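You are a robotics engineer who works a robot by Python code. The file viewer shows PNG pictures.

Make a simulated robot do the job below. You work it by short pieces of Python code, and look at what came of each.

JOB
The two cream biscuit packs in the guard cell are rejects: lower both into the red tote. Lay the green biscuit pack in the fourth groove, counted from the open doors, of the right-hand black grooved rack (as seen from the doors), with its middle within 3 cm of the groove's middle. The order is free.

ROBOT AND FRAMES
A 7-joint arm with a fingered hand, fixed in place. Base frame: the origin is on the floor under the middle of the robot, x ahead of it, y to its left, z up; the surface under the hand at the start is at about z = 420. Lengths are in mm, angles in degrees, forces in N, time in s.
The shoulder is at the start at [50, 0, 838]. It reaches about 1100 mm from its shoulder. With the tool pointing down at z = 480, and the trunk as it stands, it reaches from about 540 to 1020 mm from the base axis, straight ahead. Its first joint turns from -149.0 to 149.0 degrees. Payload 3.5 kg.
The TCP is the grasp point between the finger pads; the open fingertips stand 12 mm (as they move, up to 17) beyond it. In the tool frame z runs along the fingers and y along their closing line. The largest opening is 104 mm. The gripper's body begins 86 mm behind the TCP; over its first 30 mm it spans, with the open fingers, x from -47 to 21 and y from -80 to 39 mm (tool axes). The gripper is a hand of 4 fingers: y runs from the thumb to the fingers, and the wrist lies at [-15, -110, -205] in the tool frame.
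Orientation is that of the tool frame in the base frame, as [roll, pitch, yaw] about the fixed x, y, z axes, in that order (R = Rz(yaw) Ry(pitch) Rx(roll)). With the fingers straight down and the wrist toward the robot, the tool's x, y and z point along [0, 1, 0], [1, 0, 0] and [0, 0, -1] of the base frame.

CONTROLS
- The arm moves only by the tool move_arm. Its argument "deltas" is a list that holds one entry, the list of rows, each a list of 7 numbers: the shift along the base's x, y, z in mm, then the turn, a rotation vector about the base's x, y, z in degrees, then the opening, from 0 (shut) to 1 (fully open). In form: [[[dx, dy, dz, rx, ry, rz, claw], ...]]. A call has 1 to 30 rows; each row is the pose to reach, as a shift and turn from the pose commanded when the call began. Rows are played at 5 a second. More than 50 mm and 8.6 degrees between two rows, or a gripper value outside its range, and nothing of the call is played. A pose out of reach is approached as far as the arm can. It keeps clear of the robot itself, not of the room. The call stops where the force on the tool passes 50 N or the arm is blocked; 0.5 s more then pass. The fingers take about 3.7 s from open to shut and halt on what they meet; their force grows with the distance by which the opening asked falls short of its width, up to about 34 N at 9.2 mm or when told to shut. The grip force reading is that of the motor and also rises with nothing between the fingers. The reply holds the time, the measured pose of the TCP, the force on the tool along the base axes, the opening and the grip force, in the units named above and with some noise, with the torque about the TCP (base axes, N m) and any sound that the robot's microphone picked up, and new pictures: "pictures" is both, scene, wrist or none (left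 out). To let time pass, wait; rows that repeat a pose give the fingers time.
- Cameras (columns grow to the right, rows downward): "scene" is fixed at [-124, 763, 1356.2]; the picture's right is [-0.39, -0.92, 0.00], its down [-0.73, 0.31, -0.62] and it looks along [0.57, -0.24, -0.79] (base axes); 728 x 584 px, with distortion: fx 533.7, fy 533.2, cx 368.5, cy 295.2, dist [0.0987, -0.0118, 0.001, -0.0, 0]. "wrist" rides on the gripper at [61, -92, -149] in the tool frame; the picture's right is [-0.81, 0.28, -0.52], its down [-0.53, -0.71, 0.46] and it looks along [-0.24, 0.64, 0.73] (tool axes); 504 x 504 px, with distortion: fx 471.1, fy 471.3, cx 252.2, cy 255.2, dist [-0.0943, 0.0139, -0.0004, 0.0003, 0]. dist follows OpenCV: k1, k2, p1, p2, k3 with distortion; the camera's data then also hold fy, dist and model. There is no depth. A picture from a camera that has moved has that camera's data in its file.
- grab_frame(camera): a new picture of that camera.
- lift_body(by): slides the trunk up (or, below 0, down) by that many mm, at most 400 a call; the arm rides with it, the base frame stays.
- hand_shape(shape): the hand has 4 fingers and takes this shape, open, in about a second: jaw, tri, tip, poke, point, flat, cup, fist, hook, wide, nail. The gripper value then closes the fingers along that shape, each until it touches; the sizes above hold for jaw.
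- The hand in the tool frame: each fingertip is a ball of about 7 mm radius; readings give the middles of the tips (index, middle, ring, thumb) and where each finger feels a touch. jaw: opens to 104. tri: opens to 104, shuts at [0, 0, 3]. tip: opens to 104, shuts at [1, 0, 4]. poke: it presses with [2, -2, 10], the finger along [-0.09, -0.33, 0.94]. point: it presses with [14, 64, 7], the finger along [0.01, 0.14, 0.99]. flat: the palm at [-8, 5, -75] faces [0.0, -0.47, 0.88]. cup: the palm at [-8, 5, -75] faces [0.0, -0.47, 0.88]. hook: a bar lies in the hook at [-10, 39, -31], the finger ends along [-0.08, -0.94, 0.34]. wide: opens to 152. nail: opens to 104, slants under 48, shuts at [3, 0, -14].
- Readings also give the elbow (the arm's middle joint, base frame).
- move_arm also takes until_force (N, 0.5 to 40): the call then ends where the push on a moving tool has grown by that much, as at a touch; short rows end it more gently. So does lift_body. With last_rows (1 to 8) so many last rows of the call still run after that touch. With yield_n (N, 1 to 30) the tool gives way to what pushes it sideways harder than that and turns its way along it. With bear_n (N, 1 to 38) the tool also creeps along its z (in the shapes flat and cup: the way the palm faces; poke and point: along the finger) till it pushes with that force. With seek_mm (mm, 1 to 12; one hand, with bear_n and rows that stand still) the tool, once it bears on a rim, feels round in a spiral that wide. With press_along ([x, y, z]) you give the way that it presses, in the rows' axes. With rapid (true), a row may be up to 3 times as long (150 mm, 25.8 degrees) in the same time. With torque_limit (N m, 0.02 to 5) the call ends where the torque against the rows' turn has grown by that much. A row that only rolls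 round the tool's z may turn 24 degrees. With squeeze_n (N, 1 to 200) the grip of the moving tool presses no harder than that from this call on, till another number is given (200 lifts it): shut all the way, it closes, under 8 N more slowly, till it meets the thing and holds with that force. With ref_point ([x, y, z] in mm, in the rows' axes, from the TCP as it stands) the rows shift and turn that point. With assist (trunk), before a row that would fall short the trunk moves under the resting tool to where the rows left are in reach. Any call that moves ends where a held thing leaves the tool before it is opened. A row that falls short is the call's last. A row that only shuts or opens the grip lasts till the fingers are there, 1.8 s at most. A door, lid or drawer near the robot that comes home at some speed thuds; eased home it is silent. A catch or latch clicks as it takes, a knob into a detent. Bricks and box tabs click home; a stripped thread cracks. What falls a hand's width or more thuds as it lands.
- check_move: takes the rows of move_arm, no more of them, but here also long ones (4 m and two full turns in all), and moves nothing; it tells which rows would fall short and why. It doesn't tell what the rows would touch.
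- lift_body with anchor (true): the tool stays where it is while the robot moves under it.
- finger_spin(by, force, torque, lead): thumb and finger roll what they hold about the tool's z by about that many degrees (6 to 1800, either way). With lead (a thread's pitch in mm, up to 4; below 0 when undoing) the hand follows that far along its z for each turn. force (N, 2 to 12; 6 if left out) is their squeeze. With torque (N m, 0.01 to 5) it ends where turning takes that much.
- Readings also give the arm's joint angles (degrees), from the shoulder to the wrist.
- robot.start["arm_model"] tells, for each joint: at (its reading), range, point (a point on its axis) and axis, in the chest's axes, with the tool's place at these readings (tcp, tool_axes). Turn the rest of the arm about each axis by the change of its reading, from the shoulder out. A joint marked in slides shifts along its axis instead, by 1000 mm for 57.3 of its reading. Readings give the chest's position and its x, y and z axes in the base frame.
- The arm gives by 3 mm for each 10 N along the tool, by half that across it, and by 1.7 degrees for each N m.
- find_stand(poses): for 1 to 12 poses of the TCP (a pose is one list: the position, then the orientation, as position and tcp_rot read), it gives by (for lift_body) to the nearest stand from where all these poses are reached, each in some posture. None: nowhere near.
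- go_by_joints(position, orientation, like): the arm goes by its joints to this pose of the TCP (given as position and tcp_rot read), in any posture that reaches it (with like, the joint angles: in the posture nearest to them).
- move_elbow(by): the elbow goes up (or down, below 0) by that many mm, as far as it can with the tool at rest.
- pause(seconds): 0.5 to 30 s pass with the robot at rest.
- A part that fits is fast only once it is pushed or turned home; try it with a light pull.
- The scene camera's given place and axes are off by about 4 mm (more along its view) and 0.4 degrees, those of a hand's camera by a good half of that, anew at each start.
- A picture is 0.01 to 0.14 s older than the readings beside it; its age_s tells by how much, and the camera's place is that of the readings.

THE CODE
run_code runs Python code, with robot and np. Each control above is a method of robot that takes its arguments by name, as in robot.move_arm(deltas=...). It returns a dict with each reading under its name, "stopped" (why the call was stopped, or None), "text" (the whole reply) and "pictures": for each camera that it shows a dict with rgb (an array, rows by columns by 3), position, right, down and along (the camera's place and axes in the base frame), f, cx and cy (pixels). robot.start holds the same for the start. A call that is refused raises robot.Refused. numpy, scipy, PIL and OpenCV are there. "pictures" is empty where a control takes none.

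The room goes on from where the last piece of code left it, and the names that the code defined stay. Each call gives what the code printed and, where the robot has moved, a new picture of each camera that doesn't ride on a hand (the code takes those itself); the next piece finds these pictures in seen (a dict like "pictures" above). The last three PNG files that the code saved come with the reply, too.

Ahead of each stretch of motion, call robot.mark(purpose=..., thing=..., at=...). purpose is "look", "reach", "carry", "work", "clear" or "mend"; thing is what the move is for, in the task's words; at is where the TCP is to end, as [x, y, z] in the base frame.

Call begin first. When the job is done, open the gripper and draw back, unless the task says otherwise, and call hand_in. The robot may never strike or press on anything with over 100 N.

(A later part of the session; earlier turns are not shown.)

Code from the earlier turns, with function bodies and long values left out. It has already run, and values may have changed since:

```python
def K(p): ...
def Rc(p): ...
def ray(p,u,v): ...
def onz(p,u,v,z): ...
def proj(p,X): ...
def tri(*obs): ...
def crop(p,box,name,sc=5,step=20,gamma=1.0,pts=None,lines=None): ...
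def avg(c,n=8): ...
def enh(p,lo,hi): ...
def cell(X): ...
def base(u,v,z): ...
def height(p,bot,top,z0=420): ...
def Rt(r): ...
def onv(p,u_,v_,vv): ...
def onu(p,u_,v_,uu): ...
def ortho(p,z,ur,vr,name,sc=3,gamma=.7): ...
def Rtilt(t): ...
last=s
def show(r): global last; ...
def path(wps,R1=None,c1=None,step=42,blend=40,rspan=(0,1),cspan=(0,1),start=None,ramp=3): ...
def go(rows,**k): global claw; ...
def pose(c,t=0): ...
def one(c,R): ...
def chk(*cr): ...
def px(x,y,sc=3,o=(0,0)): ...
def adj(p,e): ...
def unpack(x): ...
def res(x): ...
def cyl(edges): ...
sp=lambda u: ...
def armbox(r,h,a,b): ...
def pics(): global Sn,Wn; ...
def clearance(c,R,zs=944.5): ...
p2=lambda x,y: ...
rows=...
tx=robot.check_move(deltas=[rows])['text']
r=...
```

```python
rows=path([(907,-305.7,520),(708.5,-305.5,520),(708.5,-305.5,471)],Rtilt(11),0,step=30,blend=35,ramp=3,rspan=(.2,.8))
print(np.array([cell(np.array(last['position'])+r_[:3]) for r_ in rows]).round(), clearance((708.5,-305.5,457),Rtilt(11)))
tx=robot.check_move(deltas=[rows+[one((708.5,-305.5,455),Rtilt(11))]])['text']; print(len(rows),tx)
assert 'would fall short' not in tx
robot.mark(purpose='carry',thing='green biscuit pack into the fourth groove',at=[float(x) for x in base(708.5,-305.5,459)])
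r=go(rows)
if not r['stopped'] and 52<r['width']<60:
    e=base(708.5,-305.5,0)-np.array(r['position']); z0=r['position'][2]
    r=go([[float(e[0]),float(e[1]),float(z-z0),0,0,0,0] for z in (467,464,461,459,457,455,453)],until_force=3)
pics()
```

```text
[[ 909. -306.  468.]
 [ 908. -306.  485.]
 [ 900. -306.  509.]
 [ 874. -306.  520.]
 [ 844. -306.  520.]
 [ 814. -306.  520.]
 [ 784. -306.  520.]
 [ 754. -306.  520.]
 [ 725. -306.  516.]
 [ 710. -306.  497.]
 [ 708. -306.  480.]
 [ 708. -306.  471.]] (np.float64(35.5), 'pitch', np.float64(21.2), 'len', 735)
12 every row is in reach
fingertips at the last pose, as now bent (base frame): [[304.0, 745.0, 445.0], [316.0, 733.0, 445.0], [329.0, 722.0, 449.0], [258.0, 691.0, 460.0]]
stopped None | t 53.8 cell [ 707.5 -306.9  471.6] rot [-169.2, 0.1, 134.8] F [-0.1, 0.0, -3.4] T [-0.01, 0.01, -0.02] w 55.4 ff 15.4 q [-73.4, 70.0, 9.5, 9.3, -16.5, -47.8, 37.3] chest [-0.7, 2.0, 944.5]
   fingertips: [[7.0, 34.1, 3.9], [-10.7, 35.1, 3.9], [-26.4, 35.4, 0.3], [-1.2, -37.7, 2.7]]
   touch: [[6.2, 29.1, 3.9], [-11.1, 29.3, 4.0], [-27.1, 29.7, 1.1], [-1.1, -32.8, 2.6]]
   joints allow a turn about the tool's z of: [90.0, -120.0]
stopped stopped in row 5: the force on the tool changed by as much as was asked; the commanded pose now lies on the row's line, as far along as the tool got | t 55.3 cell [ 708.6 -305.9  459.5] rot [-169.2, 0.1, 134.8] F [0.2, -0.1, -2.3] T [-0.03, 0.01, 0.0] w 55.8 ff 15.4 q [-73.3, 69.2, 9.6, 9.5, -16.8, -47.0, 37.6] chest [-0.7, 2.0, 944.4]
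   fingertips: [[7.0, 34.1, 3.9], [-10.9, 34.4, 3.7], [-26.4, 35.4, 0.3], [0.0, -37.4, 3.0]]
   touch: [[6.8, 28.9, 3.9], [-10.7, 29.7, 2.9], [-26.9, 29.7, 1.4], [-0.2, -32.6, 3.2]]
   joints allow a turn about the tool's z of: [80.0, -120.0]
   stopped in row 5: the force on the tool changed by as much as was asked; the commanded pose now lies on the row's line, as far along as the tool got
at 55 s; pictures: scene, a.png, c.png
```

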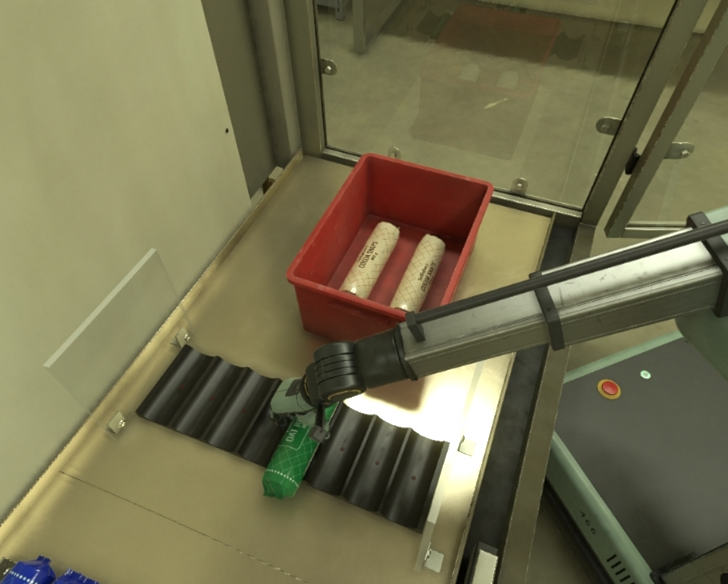

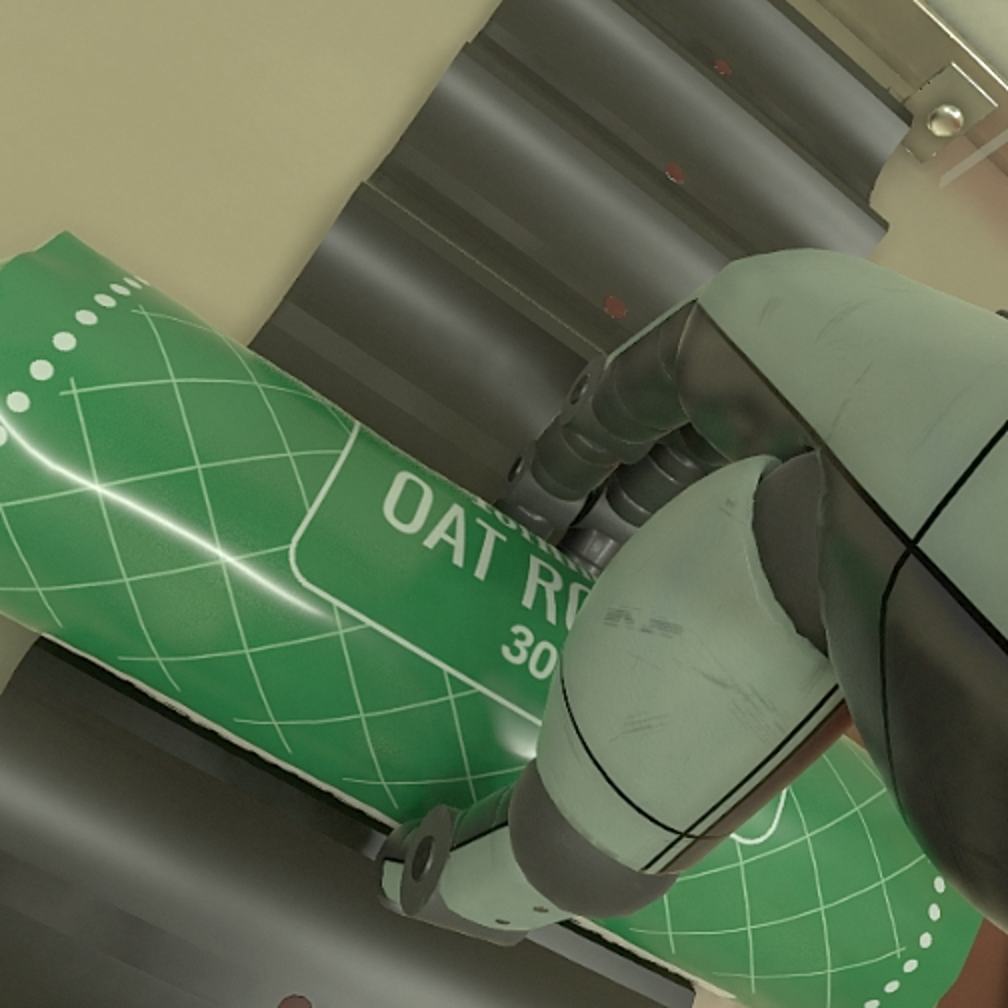

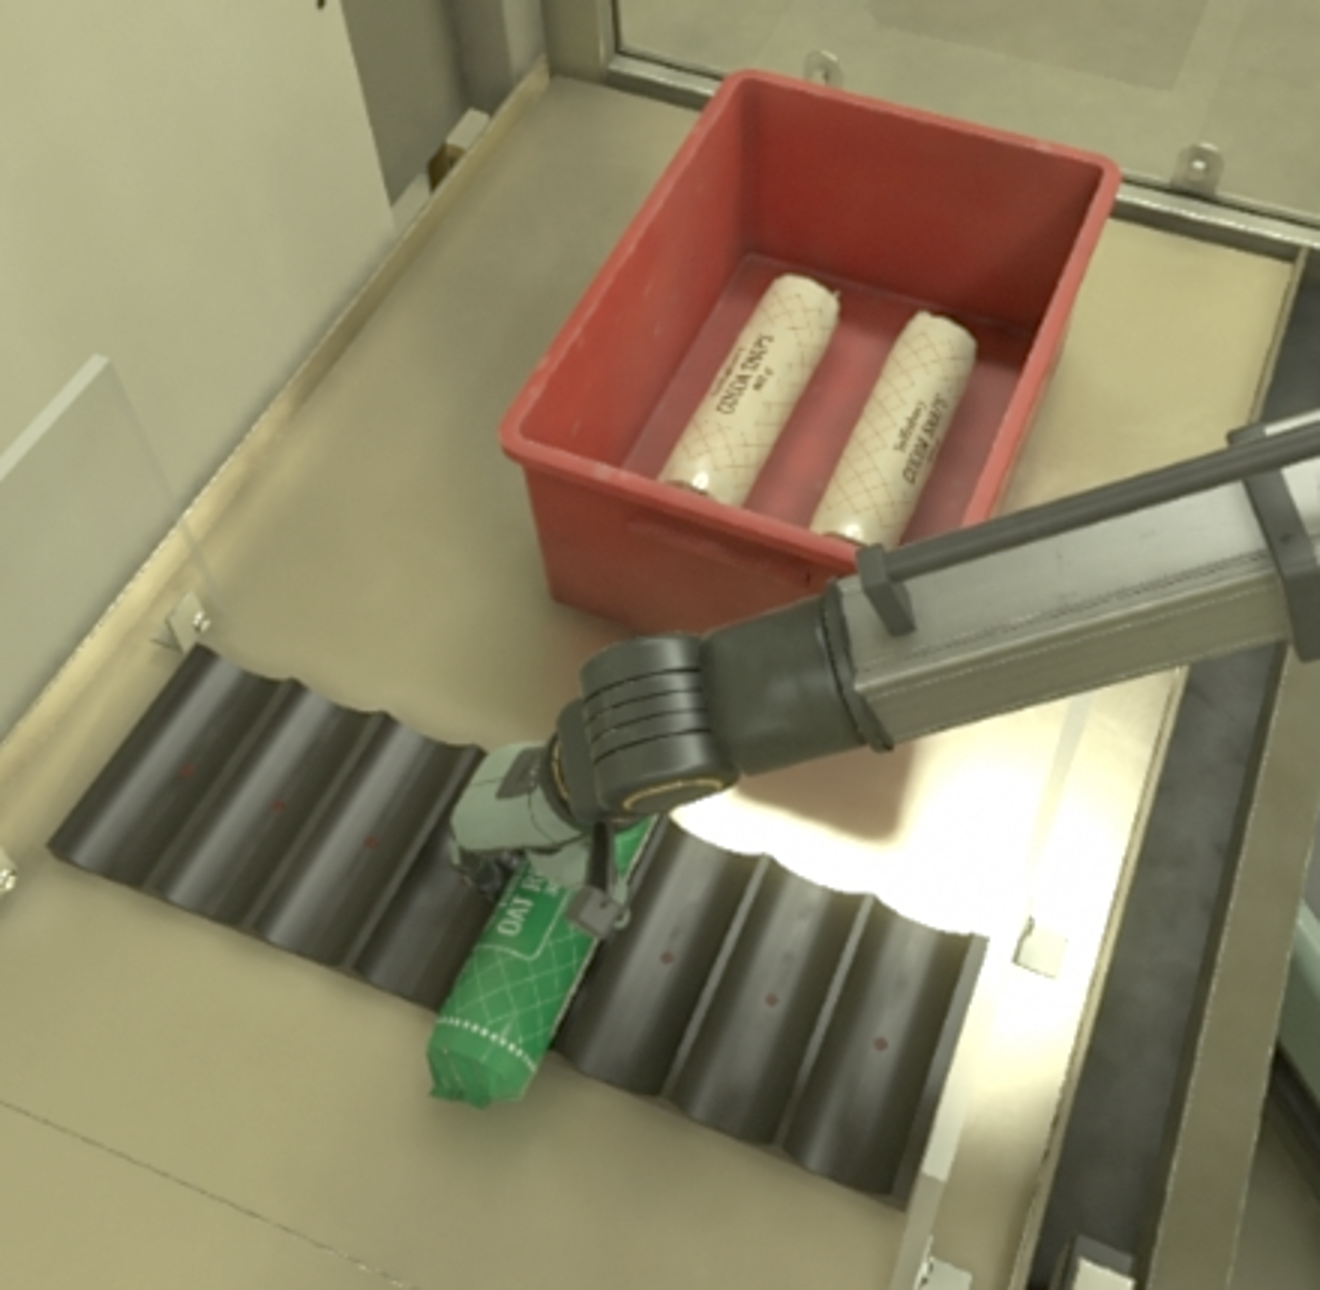

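```python
robot.mark(purpose='clear',thing='green biscuit pack in the fourth groove',at=[float(x) for x in base(600,-290,770)])
r=go([[0,0,0,0,0,0,.8]])
rows=path([(716,-305,580),(600,-290,770)],None,1.0,step=42,blend=60,cspan=(0,.5))
tx=robot.check_move(deltas=[rows])['text']; print(len(rows),tx)
assert 'would fall short' not in tx and r['width']>72
r=go(rows)
pics()
ortho(Sn,455,(440,1030),(-460,-130),'b.png',sc=2)
```

```text
stopped None | t 56.7 cell [ 709.  -305.6  459.3] rot [-169.2, 0.1, 134.8] F [0.7, 0.6, 0.2] T [0.05, -0.03, 0.0] w 84.2 ff 0.1 q [-73.3, 69.2, 9.6, 9.5, -16.7, -47.0, 37.5] chest [-0.8, 1.8, 944.5]
   mean force: [-0.01, 0.06, -0.46]
   fingertips: [[6.5, 48.3, 3.8], [-11.2, 48.1, 4.3], [-27.7, 48.3, -0.9], [0.4, -49.7, 3.1]]
   joints allow a turn about the tool's z of: [80.0, -120.0]
11 every row is in reach
fingertips at the last pose, as now bent (base frame): [[249.0, 666.0, 758.0], [261.0, 654.0, 758.0], [274.0, 644.0, 761.0], [185.0, 594.0, 777.0]]
stopped None | t 59.4 cell [ 600.3 -290.1  771.8] rot [-169.3, 0.1, 134.8] F [0.1, 0.1, -0.3] T [0.01, 0.0, -0.04] w 98.1 ff 0.1 q [-76.9, 94.9, 5.4, 5.2, -14.2, -72.7, 33.7] chest [-0.8, 1.7, 944.5]
   fingertips: [[5.8, 53.6, 4.3], [-10.9, 58.9, 4.4], [-28.2, 59.0, 0.2], [-0.6, -60.3, 1.4]]
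   joints allow a turn about the tool's z of: [80.0, -90.0]
at 59 s; pictures: scene, a.png, c.png, b.png
```

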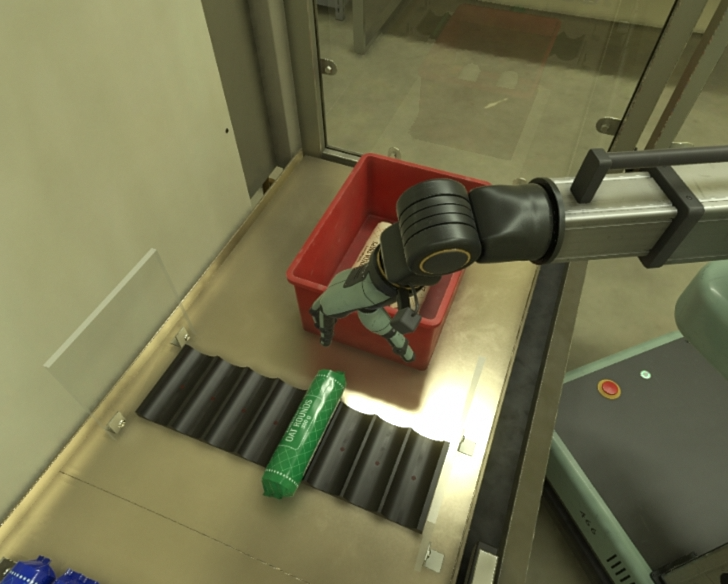

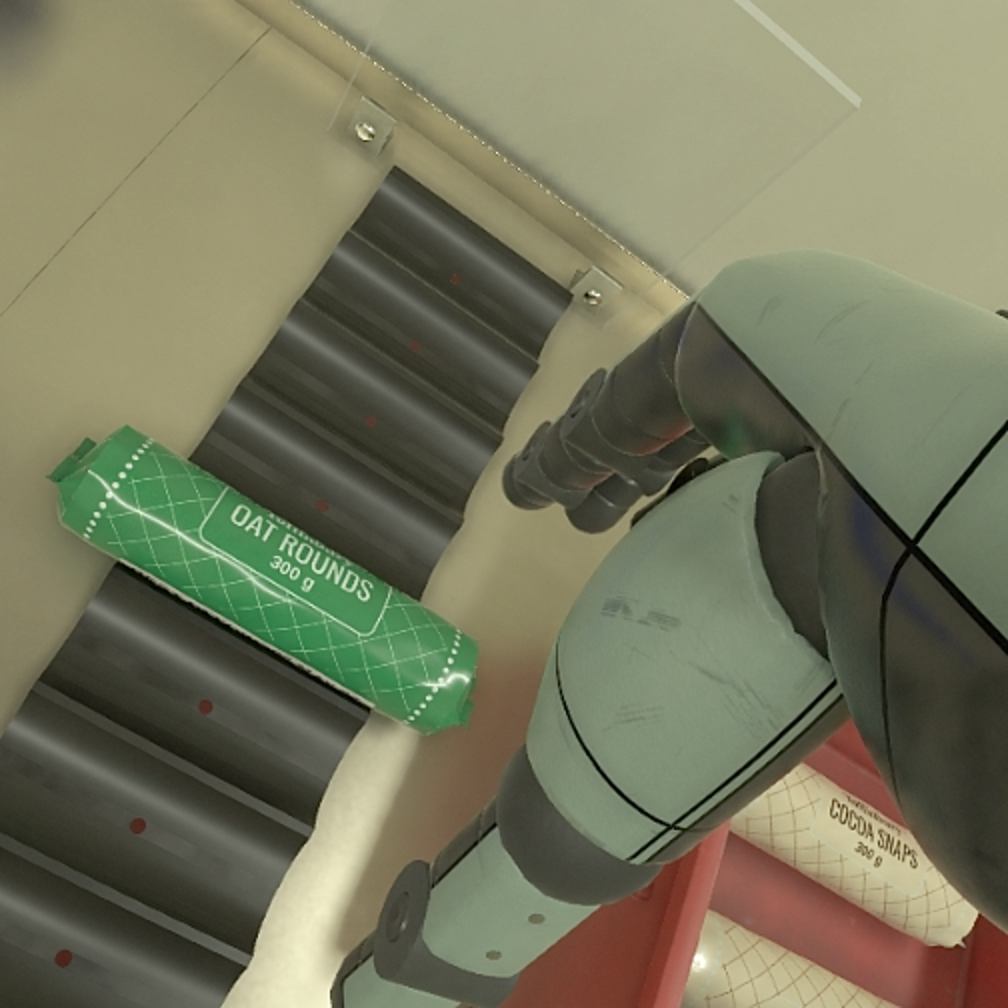

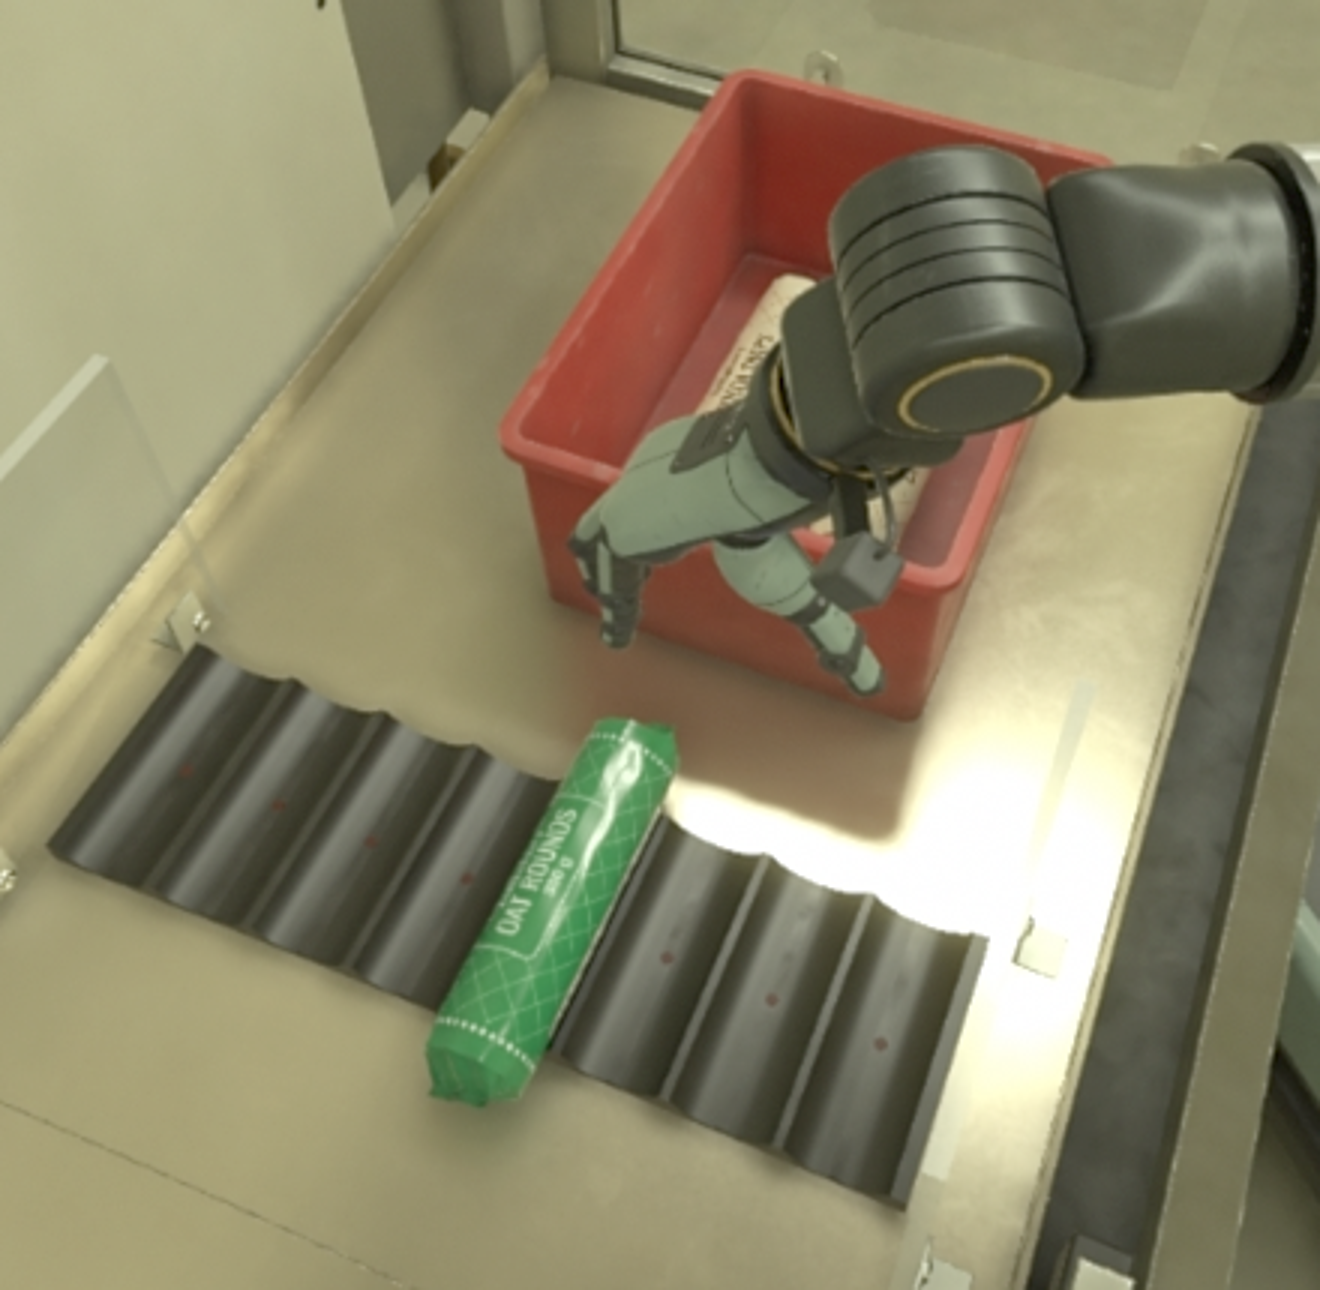

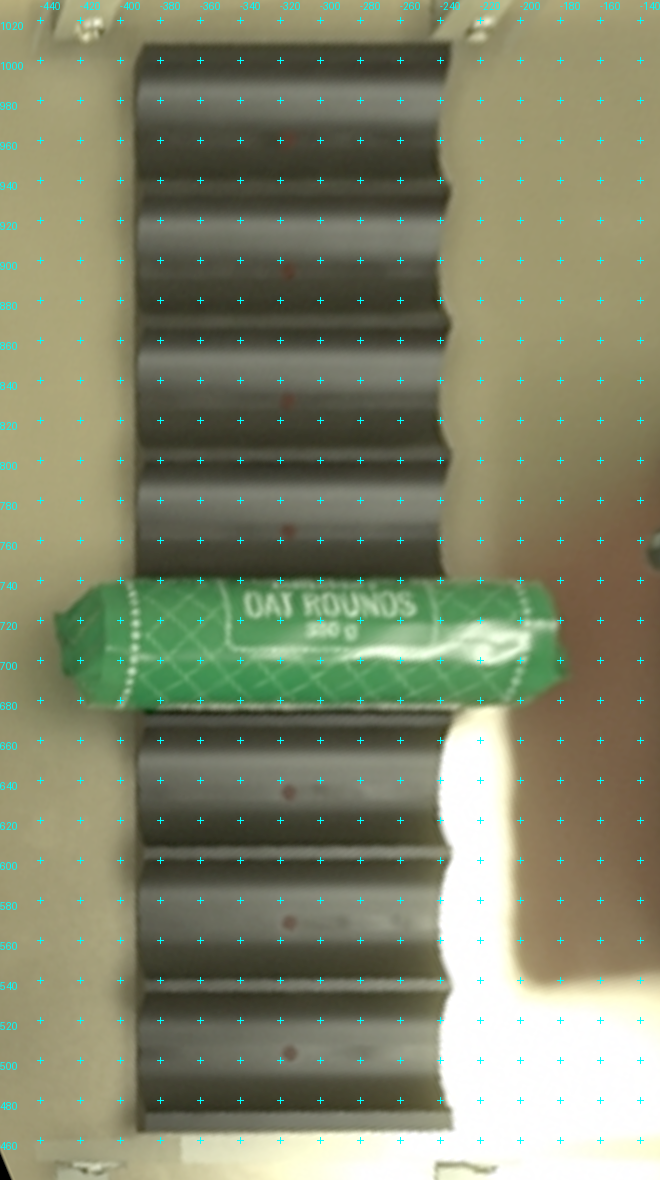

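Request:
hand_in()

```text
Handed in.
```

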